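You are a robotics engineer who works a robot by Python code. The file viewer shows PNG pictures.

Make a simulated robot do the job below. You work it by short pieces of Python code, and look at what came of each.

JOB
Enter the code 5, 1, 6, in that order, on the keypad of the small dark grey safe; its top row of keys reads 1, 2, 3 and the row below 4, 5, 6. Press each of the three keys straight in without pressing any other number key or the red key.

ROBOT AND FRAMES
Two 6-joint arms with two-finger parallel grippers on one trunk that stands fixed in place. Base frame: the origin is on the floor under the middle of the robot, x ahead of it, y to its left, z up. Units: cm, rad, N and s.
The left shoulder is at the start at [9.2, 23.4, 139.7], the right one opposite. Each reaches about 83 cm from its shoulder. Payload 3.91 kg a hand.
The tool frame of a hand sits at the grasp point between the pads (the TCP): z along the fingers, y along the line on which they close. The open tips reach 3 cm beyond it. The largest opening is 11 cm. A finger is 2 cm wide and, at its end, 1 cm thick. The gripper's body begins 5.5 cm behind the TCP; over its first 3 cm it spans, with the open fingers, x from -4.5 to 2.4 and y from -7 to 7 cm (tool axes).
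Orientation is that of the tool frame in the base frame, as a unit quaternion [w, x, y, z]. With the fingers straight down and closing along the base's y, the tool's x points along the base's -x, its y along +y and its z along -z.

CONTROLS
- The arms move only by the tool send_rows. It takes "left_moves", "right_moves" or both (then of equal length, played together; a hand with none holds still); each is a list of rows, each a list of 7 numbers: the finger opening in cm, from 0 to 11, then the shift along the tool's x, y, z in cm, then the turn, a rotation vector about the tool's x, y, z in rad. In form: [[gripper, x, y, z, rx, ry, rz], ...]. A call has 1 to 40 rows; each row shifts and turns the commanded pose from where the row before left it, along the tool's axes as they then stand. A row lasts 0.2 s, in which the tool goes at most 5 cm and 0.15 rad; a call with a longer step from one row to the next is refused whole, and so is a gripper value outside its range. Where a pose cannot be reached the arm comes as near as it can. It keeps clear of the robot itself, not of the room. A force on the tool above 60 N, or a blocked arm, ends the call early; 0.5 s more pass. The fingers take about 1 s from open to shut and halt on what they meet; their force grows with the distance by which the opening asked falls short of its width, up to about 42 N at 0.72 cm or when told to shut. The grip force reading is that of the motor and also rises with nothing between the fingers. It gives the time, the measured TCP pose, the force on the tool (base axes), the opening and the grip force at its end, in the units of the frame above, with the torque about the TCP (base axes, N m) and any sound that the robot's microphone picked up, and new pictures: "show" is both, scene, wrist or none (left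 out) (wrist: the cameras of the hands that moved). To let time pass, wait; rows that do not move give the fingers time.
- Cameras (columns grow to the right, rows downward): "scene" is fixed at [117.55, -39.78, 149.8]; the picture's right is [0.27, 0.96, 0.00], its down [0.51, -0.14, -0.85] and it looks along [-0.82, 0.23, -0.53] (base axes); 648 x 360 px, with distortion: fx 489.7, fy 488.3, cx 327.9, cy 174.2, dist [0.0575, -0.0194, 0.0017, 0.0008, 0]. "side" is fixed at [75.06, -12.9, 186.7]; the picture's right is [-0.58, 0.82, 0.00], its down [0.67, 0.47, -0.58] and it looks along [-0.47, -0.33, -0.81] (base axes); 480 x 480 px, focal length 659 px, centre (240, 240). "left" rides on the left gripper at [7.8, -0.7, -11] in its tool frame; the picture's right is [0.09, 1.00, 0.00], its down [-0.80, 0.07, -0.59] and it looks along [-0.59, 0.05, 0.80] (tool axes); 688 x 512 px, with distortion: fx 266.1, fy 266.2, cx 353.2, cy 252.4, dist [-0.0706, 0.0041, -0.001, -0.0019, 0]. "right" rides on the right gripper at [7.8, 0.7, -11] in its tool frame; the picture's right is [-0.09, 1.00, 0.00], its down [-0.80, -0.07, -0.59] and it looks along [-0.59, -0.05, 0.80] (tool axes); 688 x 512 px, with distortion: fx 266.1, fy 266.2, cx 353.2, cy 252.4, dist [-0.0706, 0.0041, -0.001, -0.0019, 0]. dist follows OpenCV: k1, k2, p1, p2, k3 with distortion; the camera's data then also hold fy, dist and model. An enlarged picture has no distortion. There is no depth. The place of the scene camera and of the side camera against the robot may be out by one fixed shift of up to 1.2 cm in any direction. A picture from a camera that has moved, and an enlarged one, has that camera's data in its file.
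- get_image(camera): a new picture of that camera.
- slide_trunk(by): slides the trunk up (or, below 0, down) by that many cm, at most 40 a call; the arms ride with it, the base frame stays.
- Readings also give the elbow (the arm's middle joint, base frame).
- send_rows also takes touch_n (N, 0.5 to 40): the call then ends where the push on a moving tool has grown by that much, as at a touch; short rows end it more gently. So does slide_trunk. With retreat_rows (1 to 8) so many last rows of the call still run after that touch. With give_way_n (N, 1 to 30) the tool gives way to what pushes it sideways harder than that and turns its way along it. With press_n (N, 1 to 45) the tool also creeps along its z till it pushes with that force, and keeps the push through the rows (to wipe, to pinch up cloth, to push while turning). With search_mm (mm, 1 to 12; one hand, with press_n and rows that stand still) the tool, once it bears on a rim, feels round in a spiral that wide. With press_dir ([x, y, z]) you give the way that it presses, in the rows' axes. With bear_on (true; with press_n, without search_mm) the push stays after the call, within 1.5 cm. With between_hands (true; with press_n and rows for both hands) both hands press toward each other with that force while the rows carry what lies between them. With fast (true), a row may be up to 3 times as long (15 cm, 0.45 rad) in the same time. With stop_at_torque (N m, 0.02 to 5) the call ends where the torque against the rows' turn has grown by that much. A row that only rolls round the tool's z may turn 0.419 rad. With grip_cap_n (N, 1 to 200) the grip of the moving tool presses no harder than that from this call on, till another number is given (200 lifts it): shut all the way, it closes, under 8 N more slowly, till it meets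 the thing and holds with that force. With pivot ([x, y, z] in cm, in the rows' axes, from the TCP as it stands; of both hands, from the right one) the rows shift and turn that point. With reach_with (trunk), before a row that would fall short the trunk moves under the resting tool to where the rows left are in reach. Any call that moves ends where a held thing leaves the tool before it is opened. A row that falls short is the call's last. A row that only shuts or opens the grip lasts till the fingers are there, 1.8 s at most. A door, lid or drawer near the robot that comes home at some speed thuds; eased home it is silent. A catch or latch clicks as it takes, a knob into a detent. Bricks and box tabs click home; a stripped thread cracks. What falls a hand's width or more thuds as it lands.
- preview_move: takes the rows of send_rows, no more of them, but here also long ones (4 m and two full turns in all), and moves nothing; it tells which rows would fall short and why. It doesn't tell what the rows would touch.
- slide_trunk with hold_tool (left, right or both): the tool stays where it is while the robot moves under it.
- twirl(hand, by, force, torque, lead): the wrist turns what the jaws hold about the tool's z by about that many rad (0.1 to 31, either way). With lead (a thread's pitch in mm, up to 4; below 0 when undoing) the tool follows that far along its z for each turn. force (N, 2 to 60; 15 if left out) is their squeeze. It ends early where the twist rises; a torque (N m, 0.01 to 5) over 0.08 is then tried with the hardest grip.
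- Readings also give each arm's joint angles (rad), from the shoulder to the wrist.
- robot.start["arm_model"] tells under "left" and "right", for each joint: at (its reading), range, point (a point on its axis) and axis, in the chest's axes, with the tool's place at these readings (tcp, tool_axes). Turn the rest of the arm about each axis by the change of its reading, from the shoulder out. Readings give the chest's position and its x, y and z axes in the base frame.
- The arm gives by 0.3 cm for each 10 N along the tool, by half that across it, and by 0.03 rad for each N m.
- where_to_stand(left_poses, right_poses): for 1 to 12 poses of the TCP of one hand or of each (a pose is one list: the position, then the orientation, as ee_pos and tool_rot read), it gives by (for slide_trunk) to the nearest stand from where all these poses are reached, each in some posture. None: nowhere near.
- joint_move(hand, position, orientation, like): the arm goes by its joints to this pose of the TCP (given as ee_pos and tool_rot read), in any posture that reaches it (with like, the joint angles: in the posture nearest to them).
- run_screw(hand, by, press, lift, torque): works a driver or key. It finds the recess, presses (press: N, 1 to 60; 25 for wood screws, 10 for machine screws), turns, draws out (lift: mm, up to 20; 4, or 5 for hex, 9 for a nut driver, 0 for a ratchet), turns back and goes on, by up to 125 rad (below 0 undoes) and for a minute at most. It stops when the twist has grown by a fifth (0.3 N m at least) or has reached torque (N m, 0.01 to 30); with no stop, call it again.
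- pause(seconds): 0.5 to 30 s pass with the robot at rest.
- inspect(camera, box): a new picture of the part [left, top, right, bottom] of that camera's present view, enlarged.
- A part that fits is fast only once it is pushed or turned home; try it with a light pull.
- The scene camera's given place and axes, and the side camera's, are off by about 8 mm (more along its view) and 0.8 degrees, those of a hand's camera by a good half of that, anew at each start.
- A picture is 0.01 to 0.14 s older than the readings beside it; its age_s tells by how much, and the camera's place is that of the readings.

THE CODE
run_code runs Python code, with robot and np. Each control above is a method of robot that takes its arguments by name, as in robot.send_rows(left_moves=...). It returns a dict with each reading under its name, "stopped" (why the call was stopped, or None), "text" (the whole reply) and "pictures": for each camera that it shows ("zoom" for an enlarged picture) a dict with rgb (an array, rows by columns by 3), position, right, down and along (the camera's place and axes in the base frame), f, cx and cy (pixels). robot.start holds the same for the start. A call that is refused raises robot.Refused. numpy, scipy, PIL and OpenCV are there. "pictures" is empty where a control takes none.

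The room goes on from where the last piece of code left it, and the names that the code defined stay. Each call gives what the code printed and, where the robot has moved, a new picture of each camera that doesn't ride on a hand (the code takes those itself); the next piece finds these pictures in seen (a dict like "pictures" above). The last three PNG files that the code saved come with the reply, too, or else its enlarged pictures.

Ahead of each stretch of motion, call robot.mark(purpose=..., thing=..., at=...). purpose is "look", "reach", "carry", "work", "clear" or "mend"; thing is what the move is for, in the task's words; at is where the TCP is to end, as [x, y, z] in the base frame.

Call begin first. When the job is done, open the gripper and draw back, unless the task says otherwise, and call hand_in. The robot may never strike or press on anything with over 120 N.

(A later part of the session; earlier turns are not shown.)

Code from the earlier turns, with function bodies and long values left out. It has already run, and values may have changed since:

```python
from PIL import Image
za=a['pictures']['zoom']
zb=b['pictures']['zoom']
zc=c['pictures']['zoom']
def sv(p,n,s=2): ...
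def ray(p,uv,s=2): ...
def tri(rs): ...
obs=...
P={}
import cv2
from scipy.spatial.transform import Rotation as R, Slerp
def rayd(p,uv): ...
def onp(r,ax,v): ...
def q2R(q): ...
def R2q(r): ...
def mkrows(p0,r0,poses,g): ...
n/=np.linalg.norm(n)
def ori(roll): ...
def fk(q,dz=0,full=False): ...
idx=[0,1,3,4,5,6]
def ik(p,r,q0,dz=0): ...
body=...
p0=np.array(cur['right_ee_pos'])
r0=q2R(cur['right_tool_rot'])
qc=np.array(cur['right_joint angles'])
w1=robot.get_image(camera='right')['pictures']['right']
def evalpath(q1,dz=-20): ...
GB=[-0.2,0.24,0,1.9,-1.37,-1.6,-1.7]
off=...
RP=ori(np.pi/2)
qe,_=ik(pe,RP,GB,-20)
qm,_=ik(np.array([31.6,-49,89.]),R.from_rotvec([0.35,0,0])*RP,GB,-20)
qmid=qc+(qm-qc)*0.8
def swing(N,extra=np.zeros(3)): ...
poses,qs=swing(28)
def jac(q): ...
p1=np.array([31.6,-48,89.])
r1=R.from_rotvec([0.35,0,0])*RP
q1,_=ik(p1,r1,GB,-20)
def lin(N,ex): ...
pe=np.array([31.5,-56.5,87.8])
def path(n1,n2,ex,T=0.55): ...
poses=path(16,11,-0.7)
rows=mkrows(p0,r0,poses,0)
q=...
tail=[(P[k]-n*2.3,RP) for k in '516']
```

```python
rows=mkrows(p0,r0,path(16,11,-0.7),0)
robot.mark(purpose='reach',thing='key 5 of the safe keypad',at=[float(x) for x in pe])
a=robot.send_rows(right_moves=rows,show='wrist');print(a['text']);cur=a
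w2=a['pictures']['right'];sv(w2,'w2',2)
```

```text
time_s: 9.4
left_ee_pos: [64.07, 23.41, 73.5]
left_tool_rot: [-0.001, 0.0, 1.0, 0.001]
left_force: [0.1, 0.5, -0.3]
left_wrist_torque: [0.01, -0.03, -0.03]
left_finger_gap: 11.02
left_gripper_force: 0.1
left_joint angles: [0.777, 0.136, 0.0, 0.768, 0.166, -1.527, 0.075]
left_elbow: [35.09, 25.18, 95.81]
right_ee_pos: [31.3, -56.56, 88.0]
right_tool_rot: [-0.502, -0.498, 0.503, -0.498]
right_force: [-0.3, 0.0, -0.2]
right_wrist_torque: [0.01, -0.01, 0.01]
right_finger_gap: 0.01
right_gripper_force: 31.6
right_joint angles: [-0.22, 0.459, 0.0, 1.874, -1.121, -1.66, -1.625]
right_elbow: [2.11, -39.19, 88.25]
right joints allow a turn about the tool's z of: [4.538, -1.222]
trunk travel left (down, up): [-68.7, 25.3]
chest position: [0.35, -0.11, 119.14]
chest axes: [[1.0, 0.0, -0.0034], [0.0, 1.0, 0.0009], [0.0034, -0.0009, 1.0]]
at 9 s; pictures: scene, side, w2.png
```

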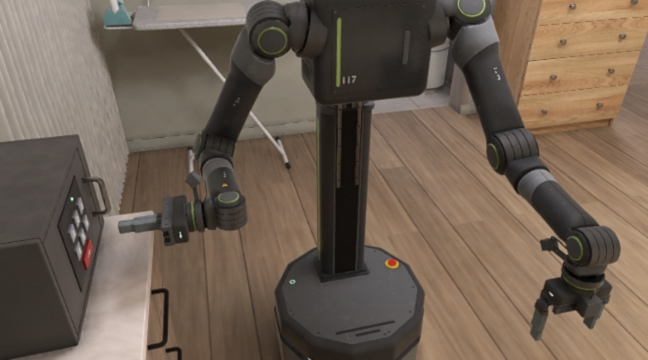

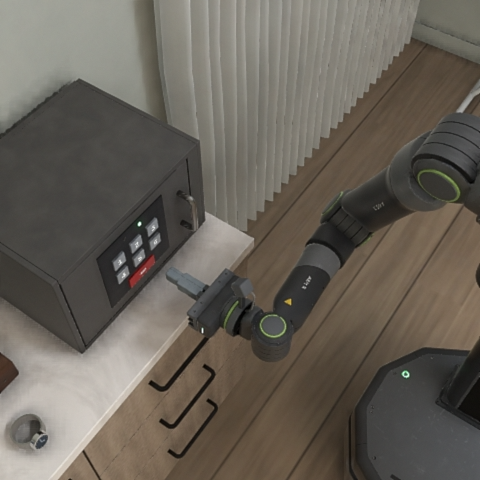

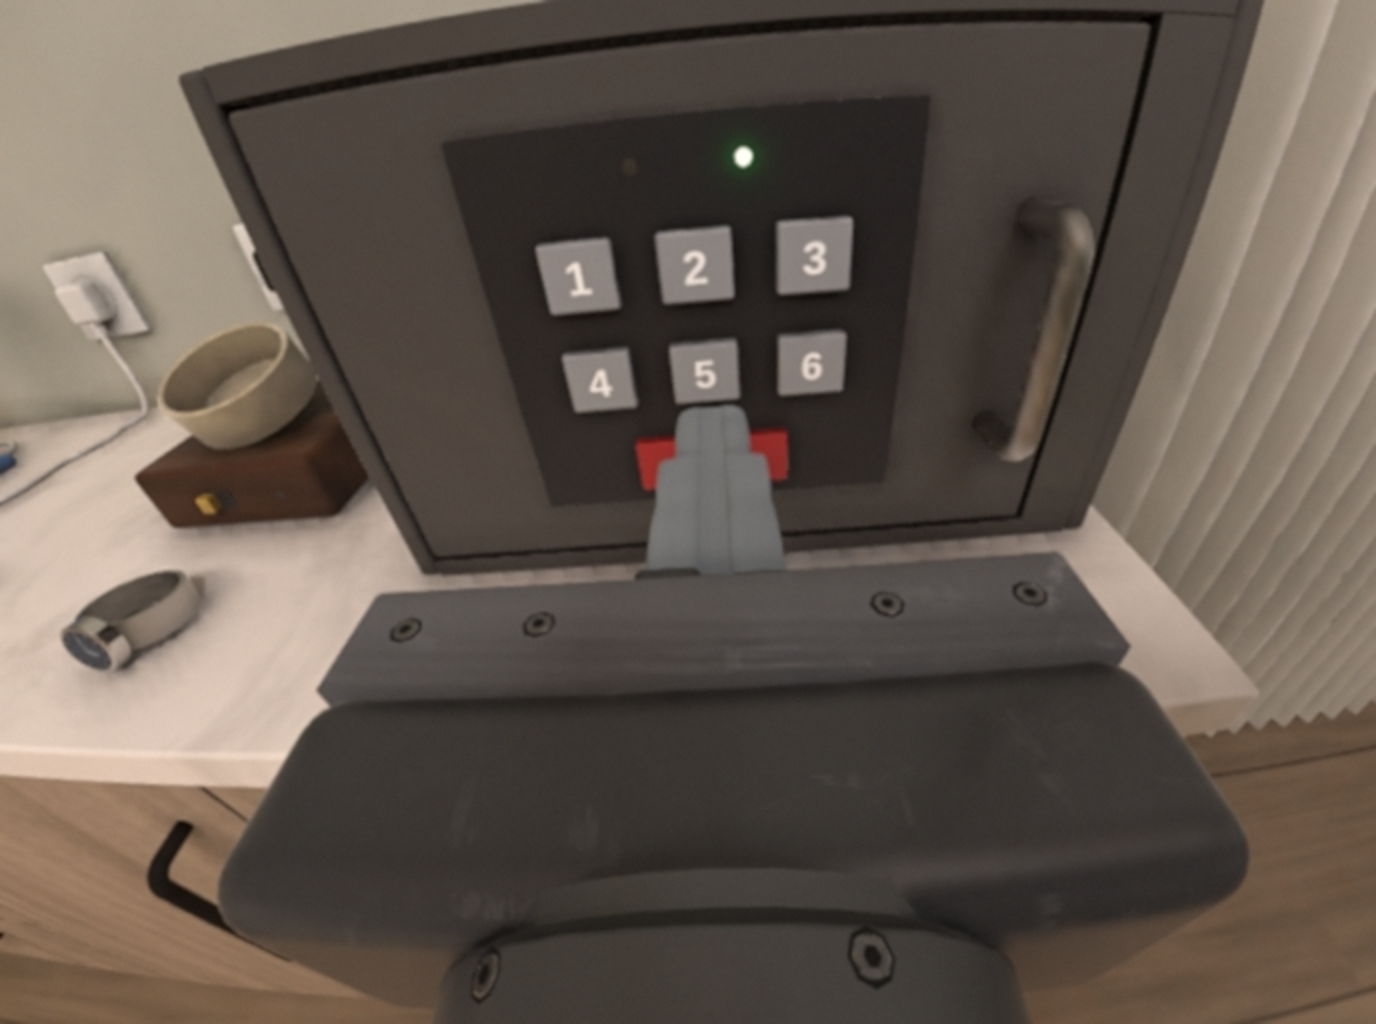

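```python
def proj(p,X):
    d=np.array(X)-p['position'];c=np.array([d@p['right'],d@p['down'],d@p['along']])
    Km=np.array([[p['f'],0,p['cx']],[0,p.get('fy',p['f']),p['cy']],[0,0,1]])
    return cv2.projectPoints(c[None],np.zeros(3),np.zeros(3),Km,np.array(p.get('dist',np.zeros(5)),float))[0][0,0]
h=lambda uv:((uv[0]+.5)/2-.5,(uv[1]+.5)/2-.5)
o2={'1':(579,279),'2':(695,268),'3':(814,258),'4':(600,383),'5':(705,374),'6':(811,366)}
o1={'1':(50,468),'4':(137,413),'5':(69,312)}
for k in o2:
    r2=rayd(w2,h(o2[k]));rr=[r2,ray(zc,obs[k][2])]+([rayd(w1,h(o1[k]))] if k in o1 else [])
    print(k,P[k].round(2),'plane',onp(r2,1,P[k][1]).round(2),'wrist',tri(rr)[0].round(2),tri(rr)[1],'all',tri(rr+[ray(za,obs[k][0]),ray(zb,obs[k][1])])[0].round(2))
pc=np.array(cur['right_ee_pos']);rc=q2R(cur['right_tool_rot'])
for cam,box in [('side',[100,200,220,320]),('scene',[55,185,175,275]),('right',[250,100,450,290])]:
    z=robot.inspect(camera=cam,box=box)['pictures']['zoom']
    im=cv2.resize(z['rgb'],None,fx=2,fy=2,interpolation=cv2.INTER_CUBIC)
    for zz,col in [(3,(0,255,0)),(9.15,(255,255,0))]:
        q4=np.array([proj(z,pc+rc.apply([x,y,zz]))*2+.5 for x,y in [(1,1),(1,-1),(-1,-1),(-1,1)]]).round().astype(np.int32)
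        cv2.polylines(im,[q4],True,col,1)
    Image.fromarray(im).save('o_'+cam+'.png')
```

```text
1 [ 35.78 -65.75  91.9 ] plane [ 35.55 -65.75  91.56] wrist [ 35.79 -65.59  91.52] [0.28, 0.15, 0.18] all [ 35.72 -65.8   91.61]
2 [ 31.33 -65.7   91.95] plane [ 31.34 -65.7   91.53] wrist [ 31.4  -65.57  91.57] [0.07, 0.07] all [ 31.28 -65.78  91.73]
3 [ 26.94 -65.64  92.01] plane [ 27.11 -65.64  91.52] wrist [ 27.1  -65.6   91.53] [0.02, 0.02] all [ 26.91 -65.74  91.76]
4 [ 35.76 -65.75  87.7 ] plane [ 35.61 -65.75  87.52] wrist [ 35.75 -65.49  87.52] [0.21, 0.14, 0.17] all [ 35.72 -65.76  87.5 ]
5 [ 31.36 -65.73  87.7 ] plane [ 31.37 -65.73  87.49] wrist [ 31.45 -65.44  87.52] [0.13, 0.08, 0.17] all [ 31.37 -65.72  87.52]
6 [ 26.94 -65.67  87.78] plane [ 27.15 -65.67  87.47] wrist [ 27.13 -65.48  87.54] [0.06, 0.06] all [ 26.97 -65.7   87.65]
at 9 s; pictures: o_side.png, o_scene.png, o_right.png
```

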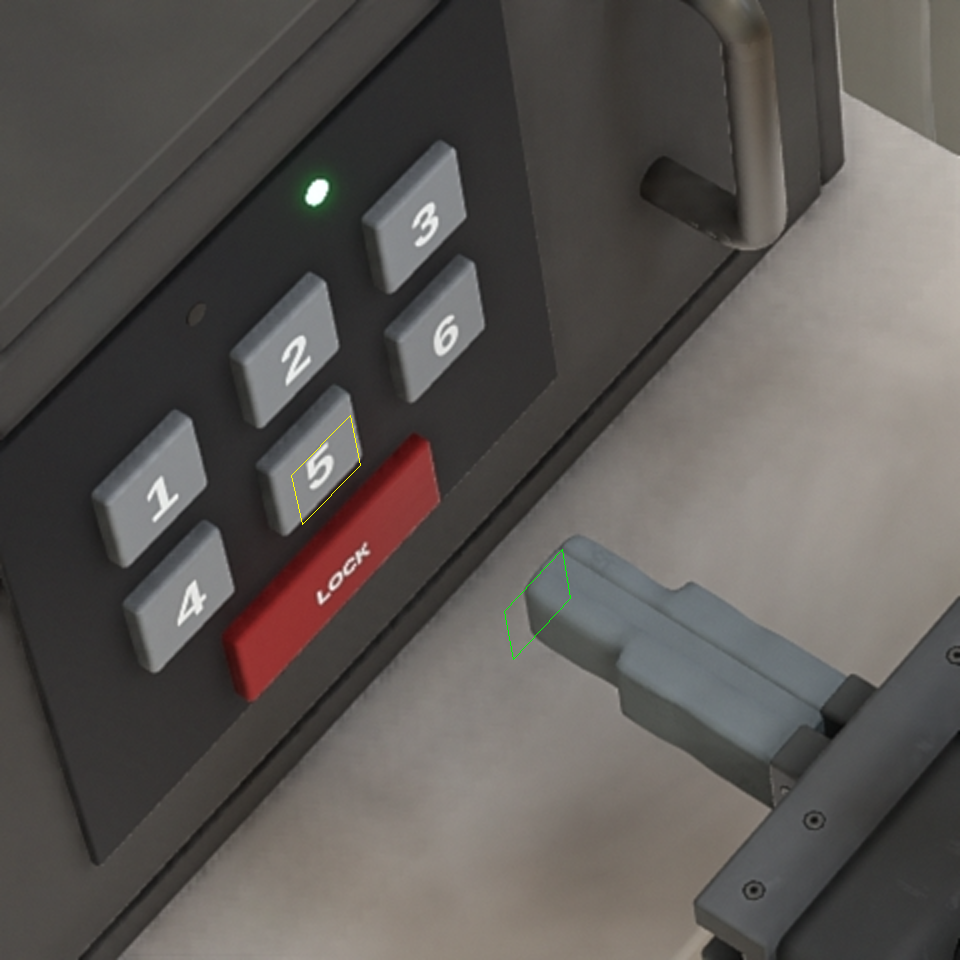

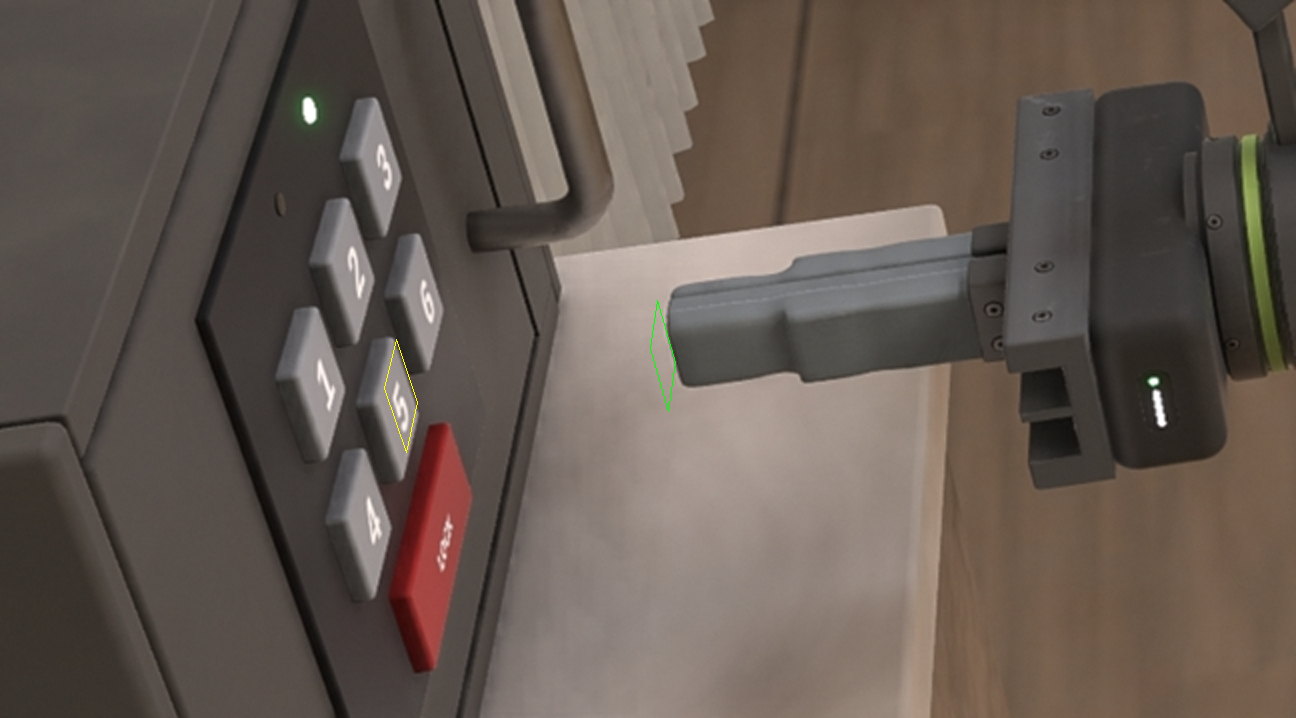

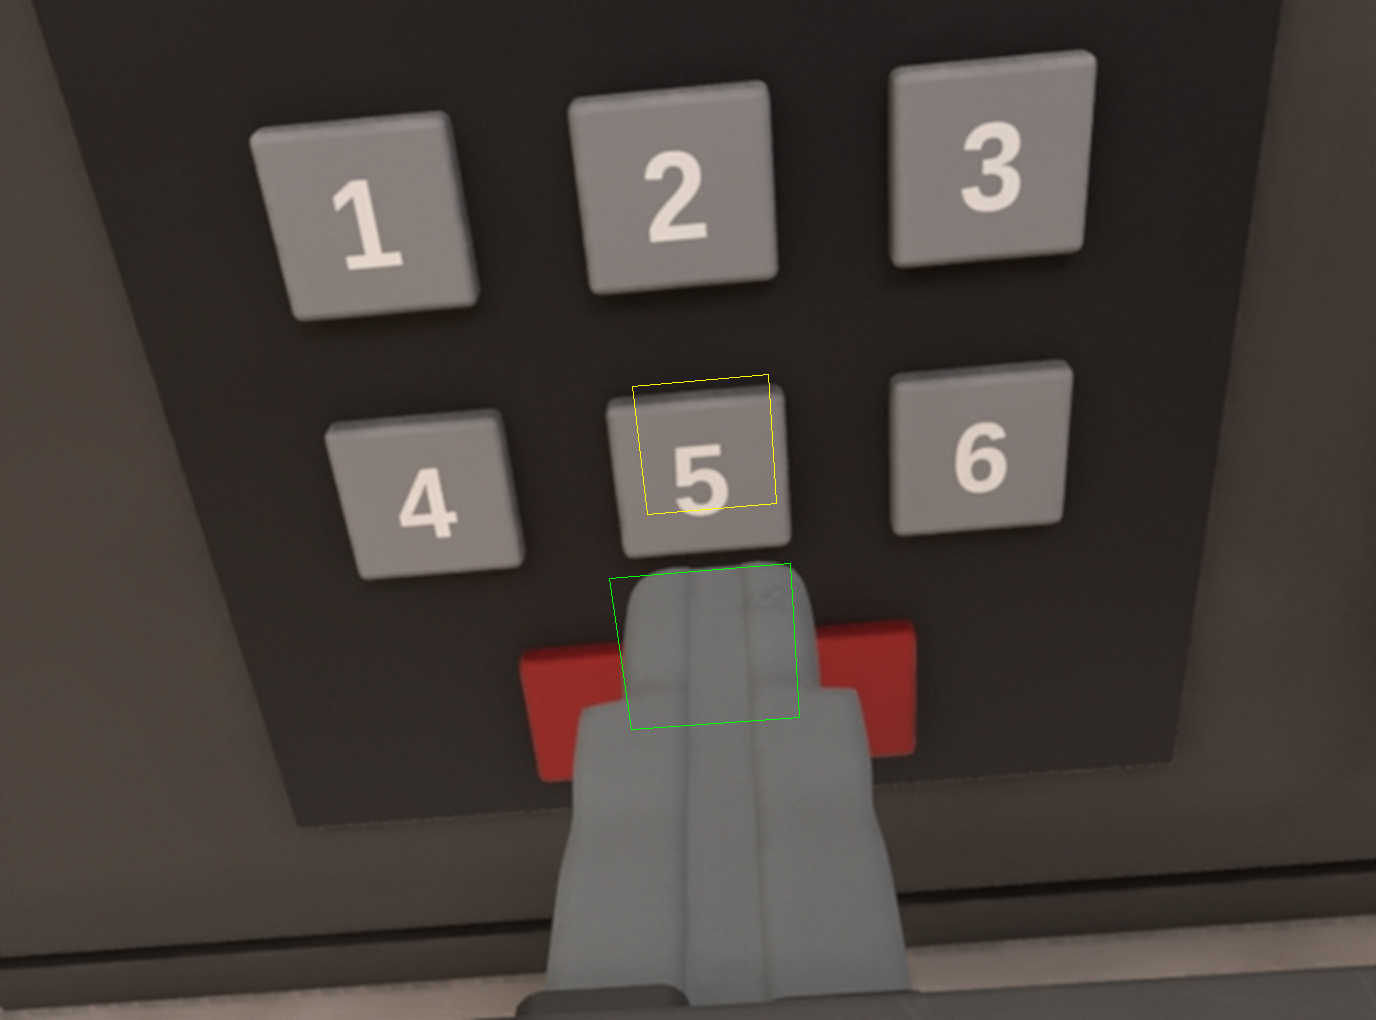

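```python
KEY={'5':np.array([31.55,-65.6,87.45]),'1':np.array([35.8,-65.65,91.6]),'6':np.array([27.3,-65.55,87.45])}
def tcp(k,gap): return KEY[k]-n*(3+gap)
def here(): return np.array(cur['right_ee_pos']),q2R(cur['right_tool_rot'])
def shiftrows(ps):
    p,r=here();return mkrows(p,r,[(x,r) for x in ps],0)
def brief(a): print('\n'.join(l for l in a['text'].split('\n') if not l.startswith(('left','chest','trunk'))),'\nstopped:',a['stopped'],'\n')
def press(k):
    global cur
    robot.mark(purpose='work',thing='key %s of the safe keypad'%k,at=[float(x) for x in tcp(k,-0.4)])
    a=robot.send_rows(right_moves=[[0,0,0,.3,0,0,0]]*3+[[0,0,0,.15,0,0,0]]*12,touch_n=7,show='wrist');cur=a
    return a
p,r=here();t5=tcp('5',1.4)
robot.mark(purpose='reach',thing='key 5 of the safe keypad',at=[float(x) for x in t5])
cur=robot.send_rows(right_moves=shiftrows([p+(t5-p)*s for s in (.25,.6,.87,1)]));brief(cur)
assert not cur['stopped'] and np.linalg.norm(here()[0]-t5)<.5
a5=press('5')
robot.mark(purpose='clear',thing='key 5 of the safe keypad',at=[float(x) for x in here()[0]-n*1.6])
cur=robot.send_rows(right_moves=[[0,0,0,-.8,0,0,0]]*2,show='wrist')
brief(a5);brief(cur)
def crop(a,nm): Image.fromarray(a['pictures']['right']['rgb'][0:300,200:520]).resize((1280,1200),Image.BICUBIC).save(nm+'.png')
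crop(a5,'p5');crop(cur,'r5')
```

```text
time_s: 10.6
right_ee_pos: [31.47, -61.2, 87.21]
right_tool_rot: [-0.501, -0.498, 0.503, -0.498]
right_force: [0.8, 0.5, -0.2]
right_wrist_torque: [-0.02, -0.03, 0.0]
right_finger_gap: 0.01
right_gripper_force: 31.6
right_joint angles: [-0.215, 0.583, 0.0, 1.773, -0.991, -1.639, -1.527]
right_elbow: [2.58, -42.58, 90.05]
right joints allow a turn about the tool's z of: [4.538, -1.396] 
stopped: None 

time_s: 14.6
right_ee_pos: [31.59, -63.47, 87.41]
right_tool_rot: [-0.501, -0.497, 0.504, -0.498]
right_force: [0.9, 2.2, 0.7]
right_wrist_torque: [0.01, 0.04, 0.04]
right_finger_gap: 0.01
right_gripper_force: 31.1
right_joint angles: [-0.216, 0.648, 0.0, 1.728, -0.927, -1.62, -1.48]
right_elbow: [2.58, -44.29, 91.6]
right joints allow a turn about the tool's z of: [4.363, -1.396]
heard: click
stopped in row 15 (right hand): the force on the tool changed by as much as was asked; the commanded pose now lies on the row's line, as far along as the tool got 
stopped: stopped in row 15 (right hand): the force on the tool changed by as much as was asked; the commanded pose now lies on the row's line, as far along as the tool got 

time_s: 15.4
right_ee_pos: [31.62, -62.14, 87.47]
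right_tool_rot: [-0.502, -0.497, 0.504, -0.497]
right_force: [0.2, -0.2, -0.7]
right_wrist_torque: [-0.02, 0.0, 0.04]
right_finger_gap: 0.01
right_gripper_force: 31.3
right_joint angles: [-0.216, 0.609, 0.0, 1.761, -0.965, -1.635, -1.511]
right_elbow: [2.42, -43.49, 90.99]
right joints allow a turn about the tool's z of: [4.363, -1.396] 
stopped: None
at 15 s; pictures: scene, side, p5.png, r5.png
```

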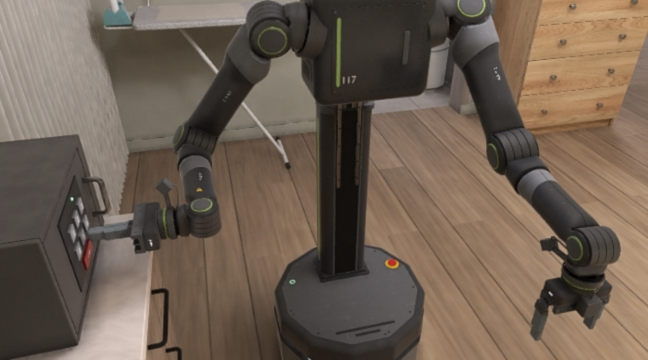

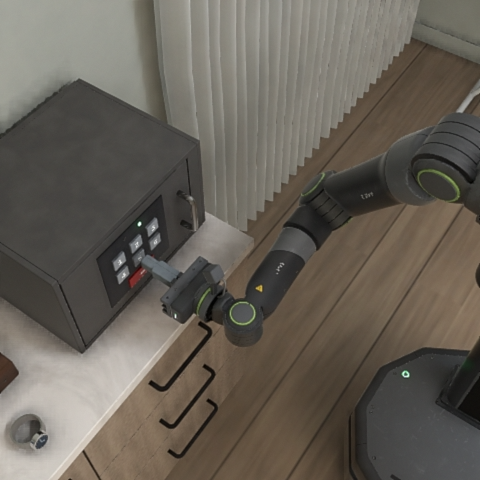

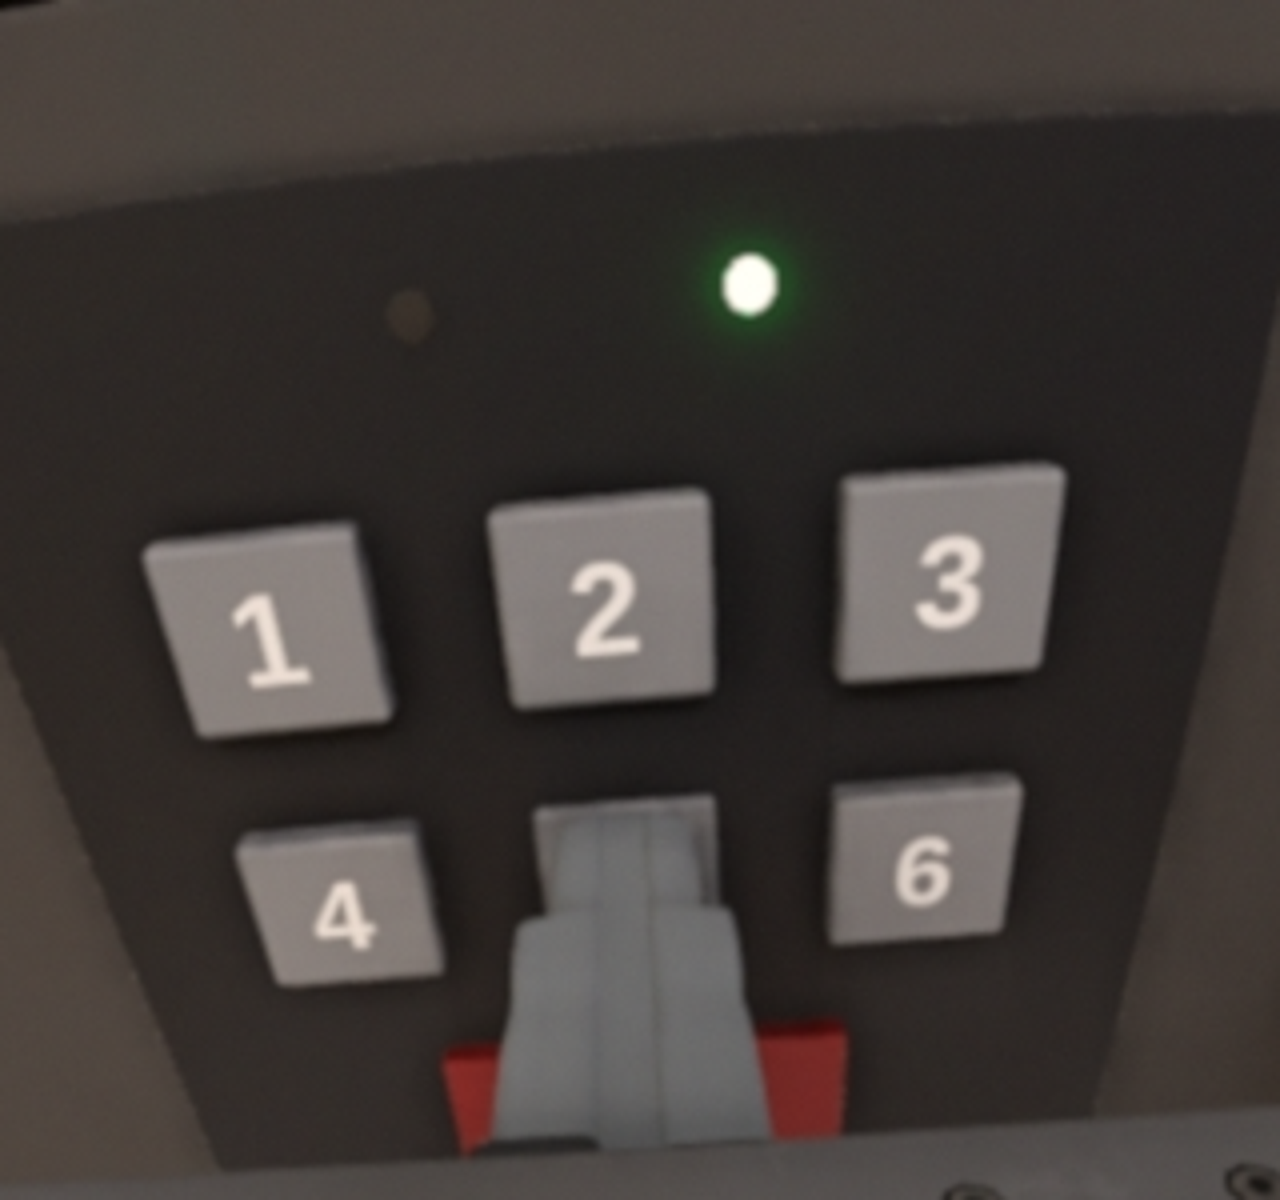

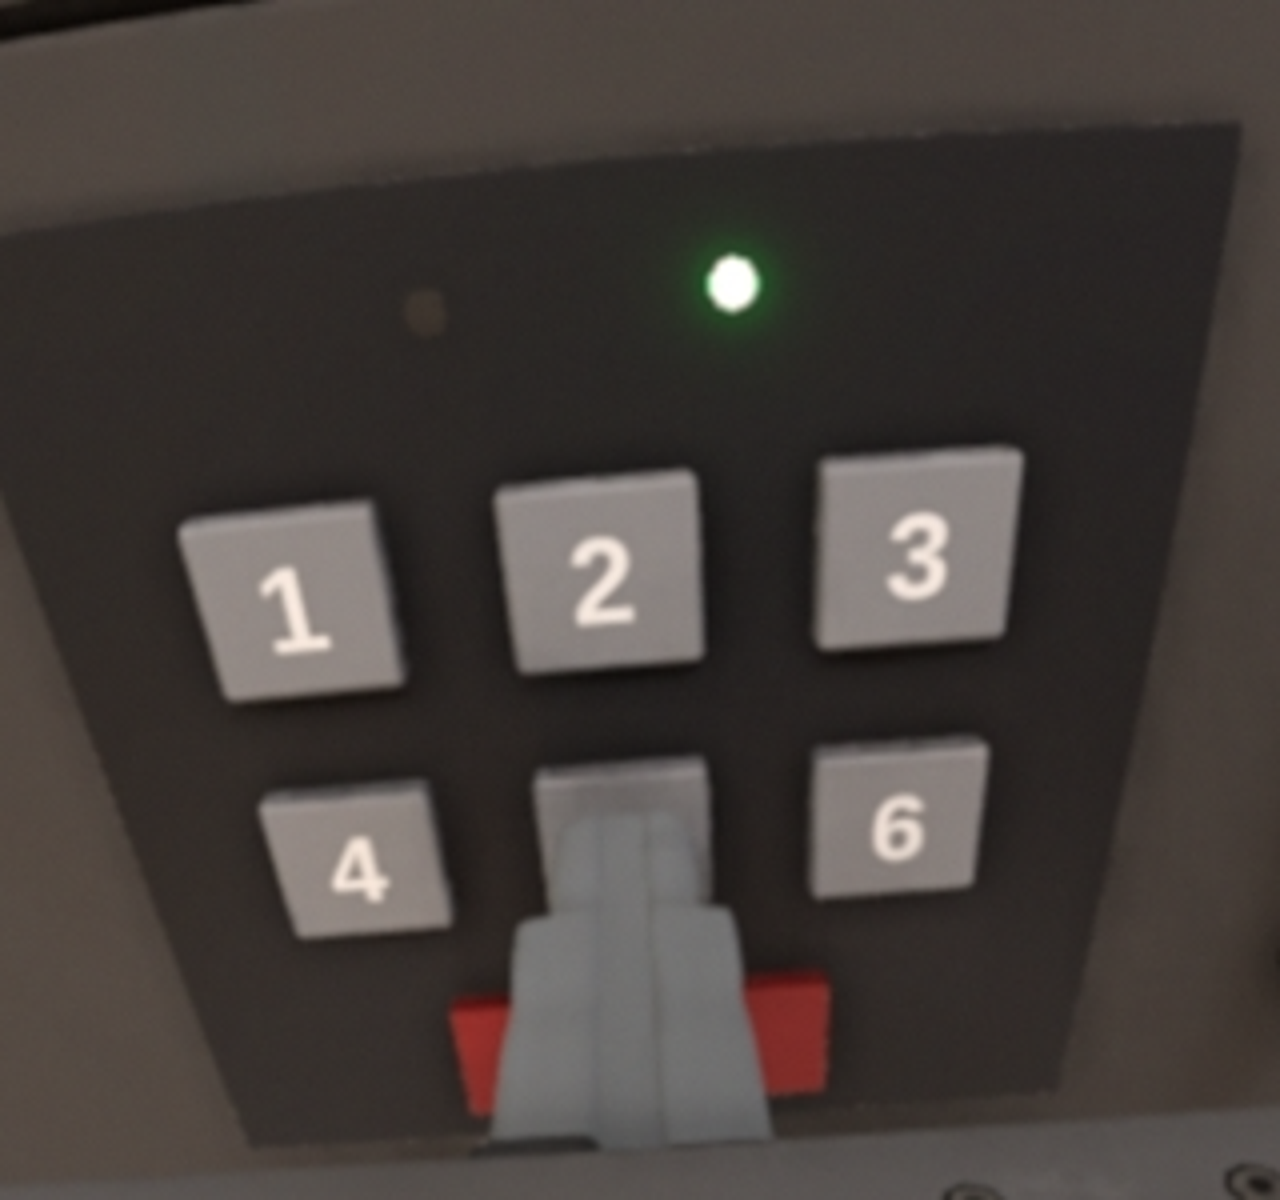

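```python
for k in KEY: KEY[k][1]-=0.5
def do(k,N):
    global cur
    p,r=here();t=tcp(k,1.1)
    robot.mark(purpose='reach',thing='key %s of the safe keypad'%k,at=[float(x) for x in t])
    us=np.linspace(0,1,N+1)[1:]
    cur=robot.send_rows(right_moves=shiftrows([p+(t-p)*(3*u*u-2*u**3)-n*0.7*np.sin(np.pi*u) for u in us]));brief(cur)
    assert not cur['stopped'] and np.linalg.norm(here()[0]-t)<.55
    robot.mark(purpose='work',thing='key %s of the safe keypad'%k,at=[float(x) for x in tcp(k,-0.4)])
    a=robot.send_rows(right_moves=[[0,0,0,.3,0,0,0]]*3+[[0,0,0,.15,0,0,0]]*11,touch_n=7,show='wrist');cur=a
    return a
a1=do('1',5)
robot.mark(purpose='clear',thing='key 1 of the safe keypad',at=[float(x) for x in here()[0]-n*1.6])
cur=robot.send_rows(right_moves=[[0,0,0,-.8,0,0,0]]*2,show='wrist')
brief(a1);brief(cur);crop(a1,'p1');crop(cur,'r1')
```

```text
time_s: 16.7
right_ee_pos: [35.81, -61.94, 91.49]
right_tool_rot: [-0.502, -0.497, 0.505, -0.497]
right_force: [-0.4, 0.2, 0.4]
right_wrist_torque: [0.01, -0.01, 0.0]
right_finger_gap: 0.01
right_gripper_force: 30.4
right_joint angles: [-0.099, 0.648, 0.0, 1.782, -0.929, -1.682, -1.639]
right_elbow: [6.46, -44.78, 90.98]
right joints allow a turn about the tool's z of: [4.538, -1.222] 
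stopped: None 

time_s: 19.5
right_ee_pos: [35.72, -63.52, 91.58]
right_tool_rot: [-0.5, -0.498, 0.504, -0.499]
right_force: [-0.1, 2.1, -0.1]
right_wrist_torque: [0.01, -0.01, -0.01]
right_finger_gap: 0.01
right_gripper_force: 31.3
right_joint angles: [-0.101, 0.691, 0.0, 1.749, -0.885, -1.667, -1.602]
right_elbow: [6.33, -46.1, 92.16]
right joints allow a turn about the tool's z of: [4.538, -1.396]
heard: click
stopped in row 11 (right hand): the force on the tool changed by as much as was asked; the commanded pose now lies on the row's line, as far along as the tool got 
stopped: stopped in row 11 (right hand): the force on the tool changed by as much as was asked; the commanded pose now lies on the row's line, as far along as the tool got 

time_s: 20.2
right_ee_pos: [36.0, -62.16, 91.38]
right_tool_rot: [-0.501, -0.498, 0.503, -0.498]
right_force: [0.8, 0.2, 0.0]
right_wrist_torque: [0.0, 0.04, 0.02]
right_finger_gap: 0.01
right_gripper_force: 30.7
right_joint angles: [-0.099, 0.654, 0.0, 1.778, -0.923, -1.681, -1.634]
right_elbow: [6.8, -44.82, 91.02]
right joints allow a turn about the tool's z of: [4.538, -1.222] 
stopped: None
at 20 s; pictures: scene, side, p1.png, r1.png
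```

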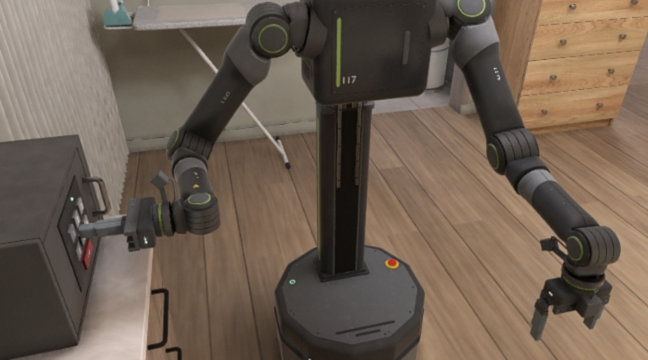

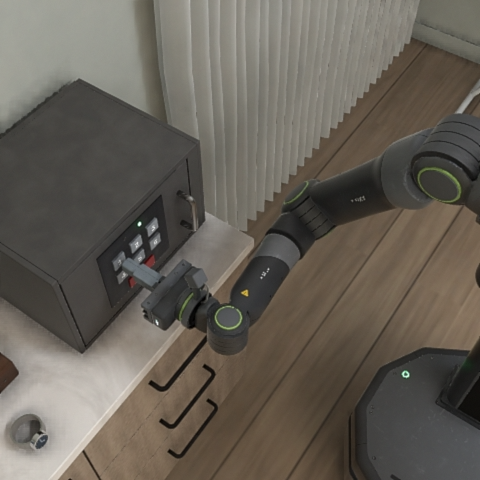

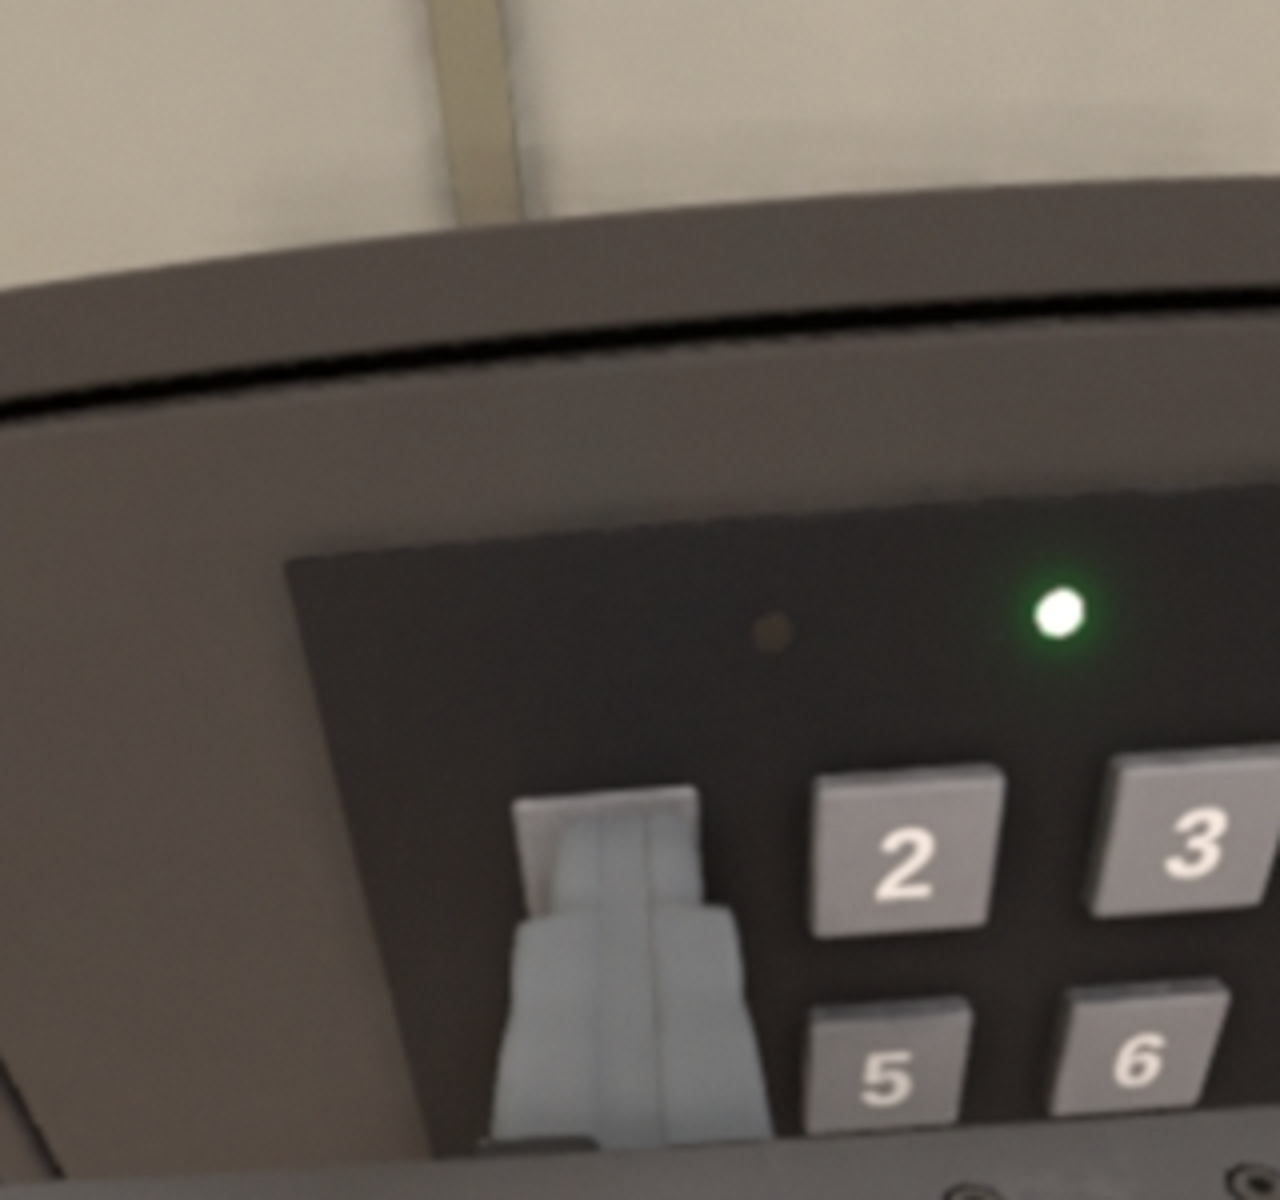

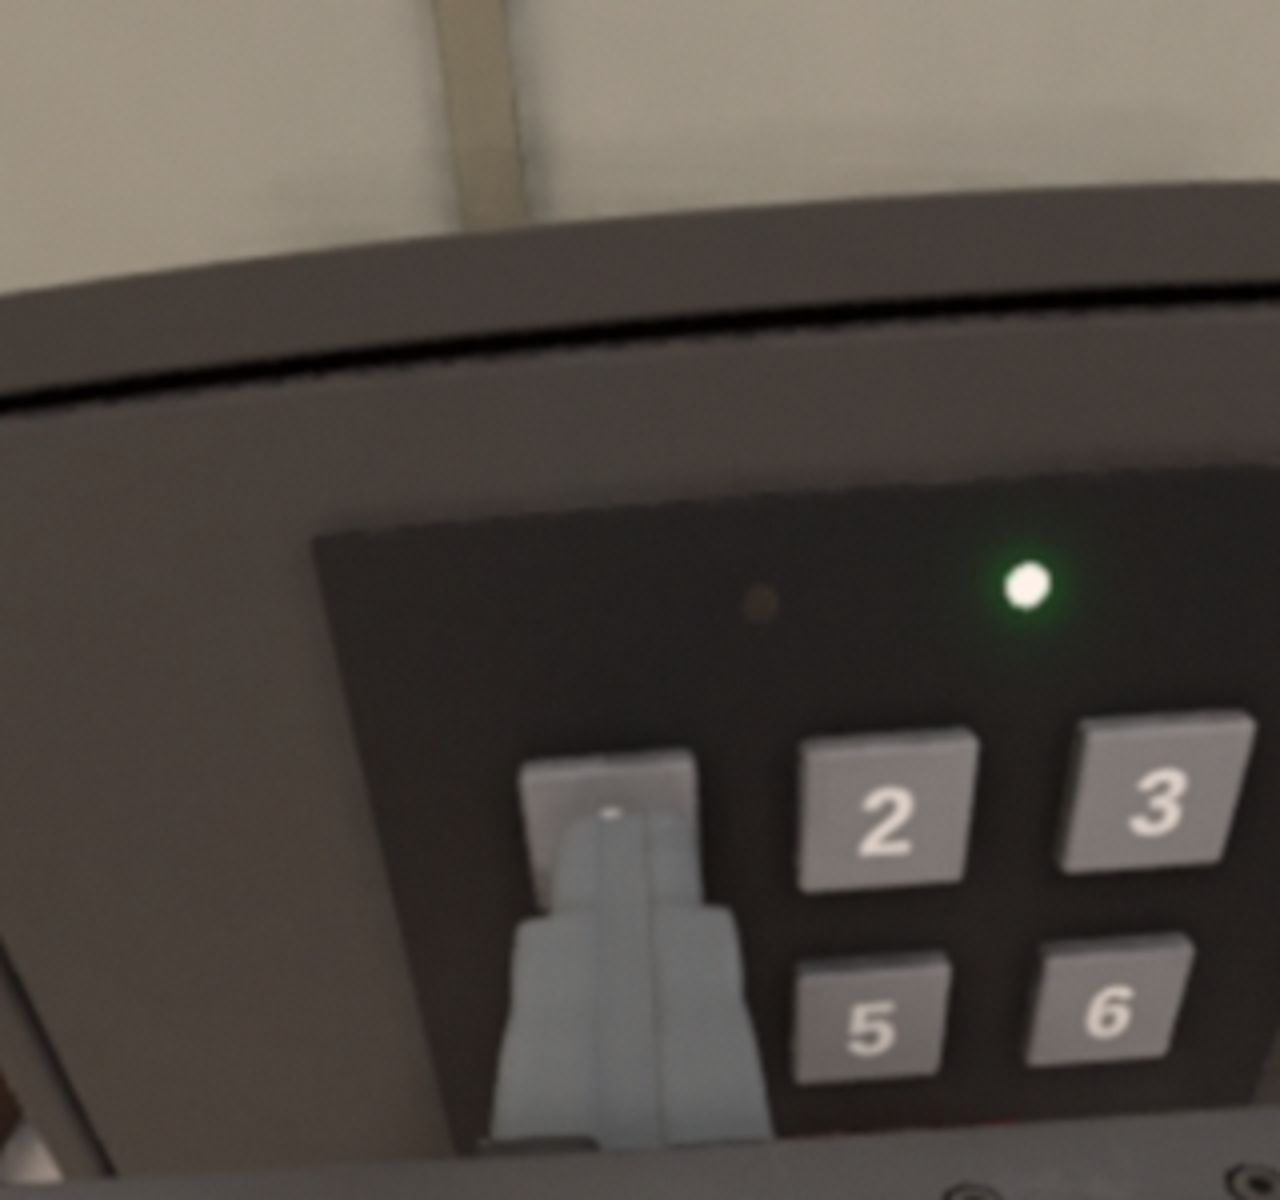

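```python
KEY['6'][0]=27.35
a6=do('6',6);brief(a6)
if 'click' in a6['text']:
    st=[.8,1.5,2.2,2.5,2.2,1.8,1.3,.7]
    robot.mark(purpose='clear',thing='keypad of the safe',at=[float(x) for x in here()[0]-n*sum(st)])
    cur=robot.send_rows(right_moves=[[0 if i<3 else 11,0,0,-s,0,0,0] for i,s in enumerate(st)],show='wrist');brief(cur)
crop(a6,'p6');sv(robot.get_image(camera='right')['pictures']['right'],'end',2)
```

```text
time_s: 21.7
right_ee_pos: [27.24, -61.85, 87.68]
right_tool_rot: [-0.501, -0.497, 0.504, -0.498]
right_force: [-1.0, 0.3, 0.6]
right_wrist_torque: [-0.02, 0.0, -0.03]
right_finger_gap: 0.01
right_gripper_force: 30.6
right_joint angles: [-0.344, 0.641, 0.0, 1.857, -0.942, -1.663, -1.463]
right_elbow: [-1.58, -44.05, 92.68]
right joints allow a turn about the tool's z of: [4.363, -1.396] 
stopped: None 

time_s: 24.6
right_ee_pos: [27.2, -63.62, 87.61]
right_tool_rot: [-0.501, -0.498, 0.504, -0.498]
right_force: [1.5, 2.7, 0.1]
right_wrist_torque: [-0.02, 0.02, 0.05]
right_finger_gap: 0.01
right_gripper_force: 31.0
right_joint angles: [-0.346, 0.688, 0.0, 1.822, -0.894, -1.651, -1.424]
right_elbow: [-1.56, -45.46, 93.19]
right joints allow a turn about the tool's z of: [4.363, -1.571]
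heard: click
stopped in row 12 (right hand): the force on the tool changed by as much as was asked; the commanded pose now lies on the row's line, as far along as the tool got 
stopped: stopped in row 12 (right hand): the force on the tool changed by as much as was asked; the commanded pose now lies on the row's line, as far along as the tool got 

time_s: 26.6
right_ee_pos: [27.35, -50.67, 87.71]
right_tool_rot: [-0.501, -0.498, 0.504, -0.497]
right_force: [-0.5, -0.6, -0.2]
right_wrist_torque: [0.03, -0.02, 0.03]
right_finger_gap: 11.01
right_gripper_force: 0.0
right_joint angles: [-0.325, 0.255, 0.0, 2.011, -1.316, -1.613, -1.679]
right_elbow: [-1.56, -32.01, 86.53]
right joints allow a turn about the tool's z of: [4.538, -1.222] 
stopped: None
at 27 s; pictures: scene, side, p6.png, end.png
```

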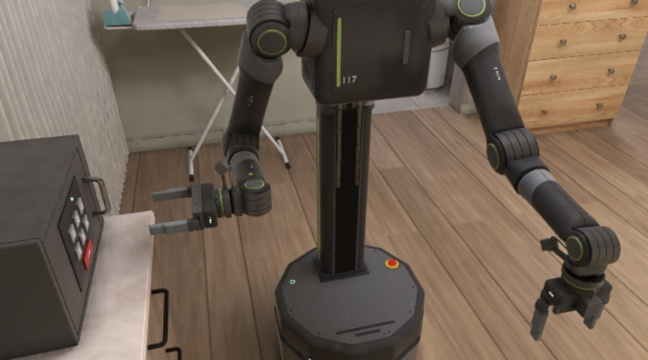

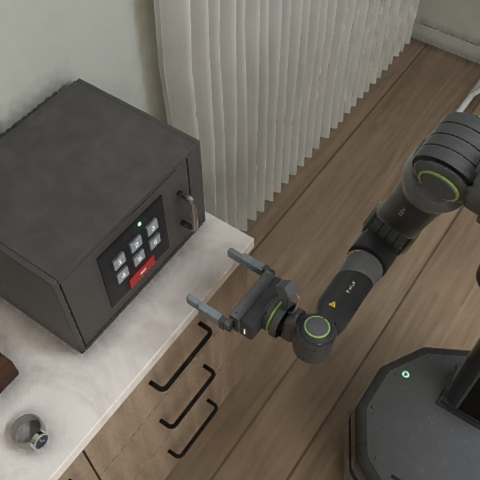

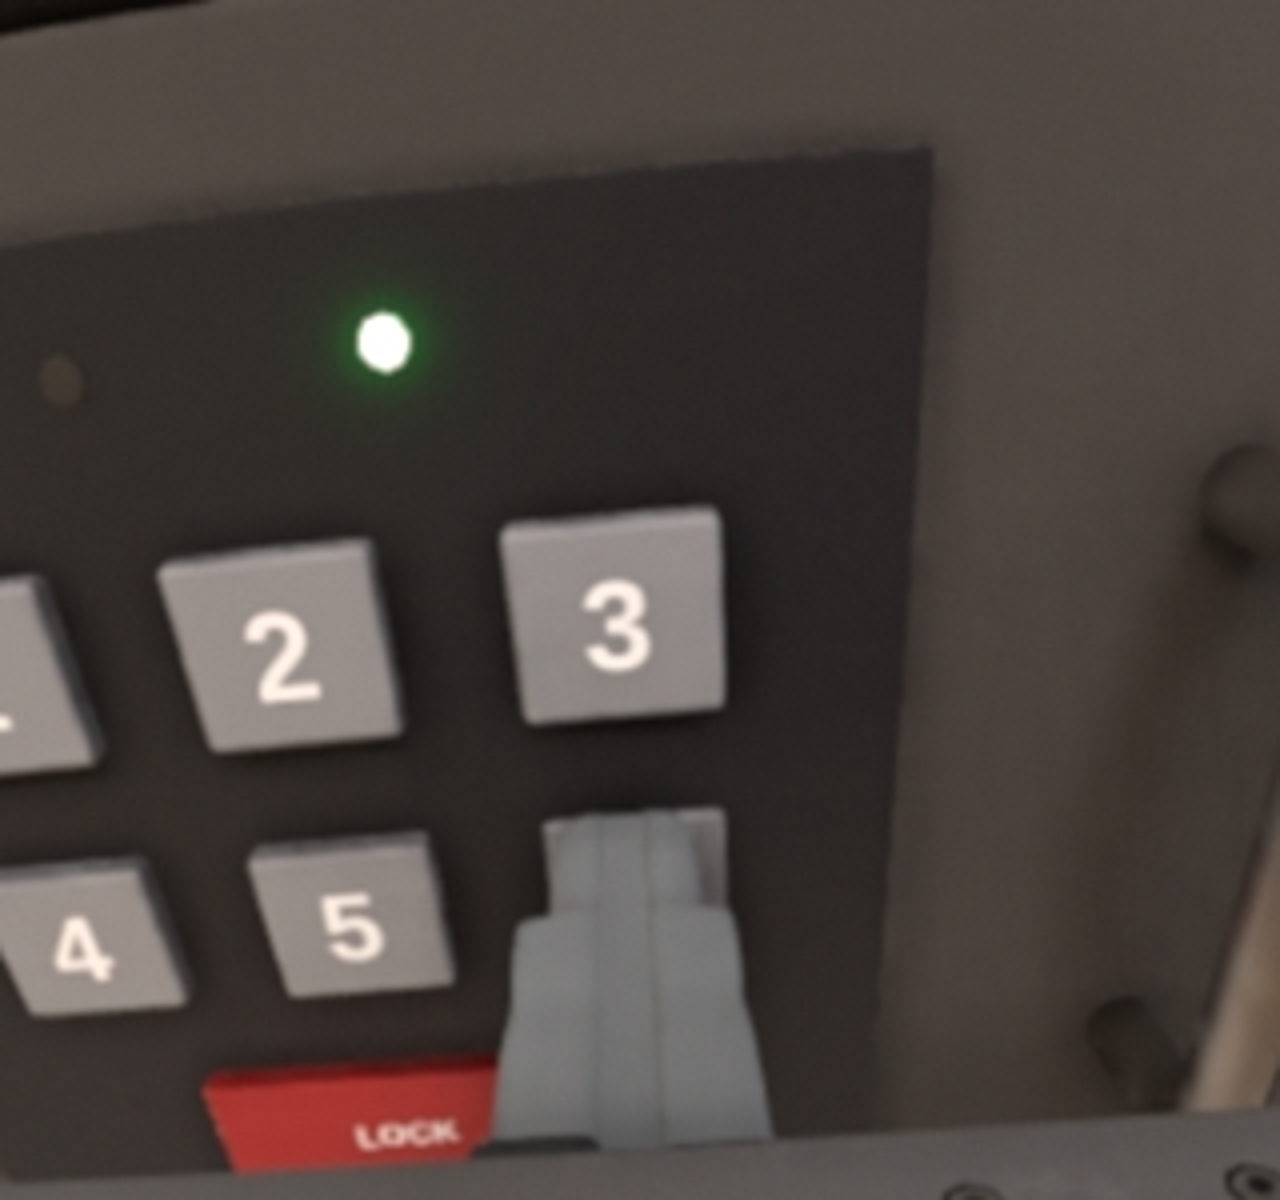

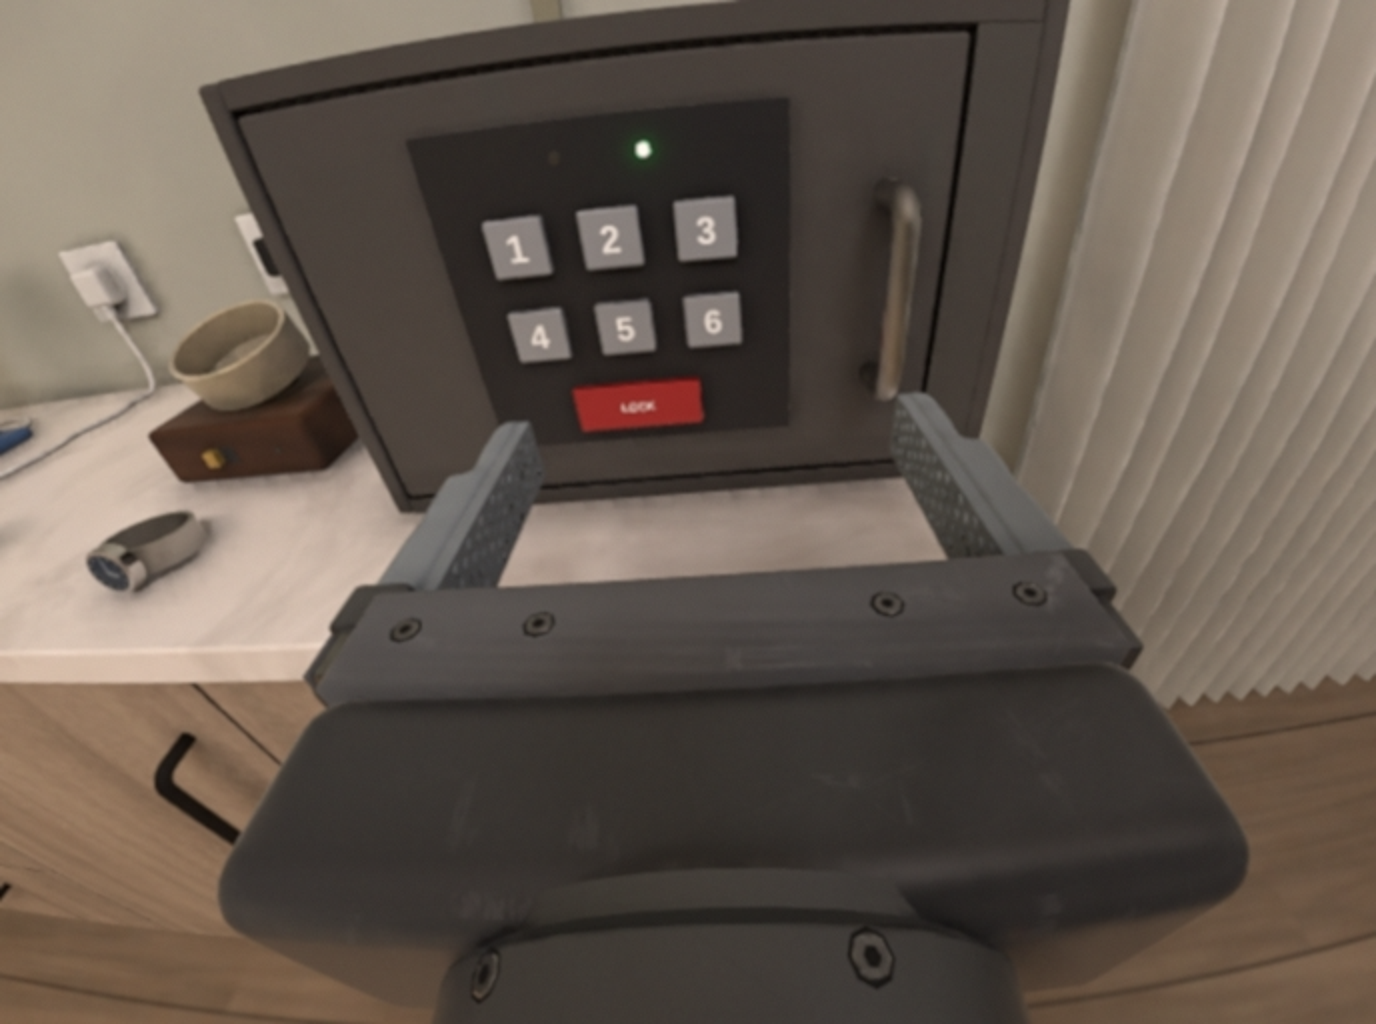

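Request:
hand_in()

```text
Handed in.
```

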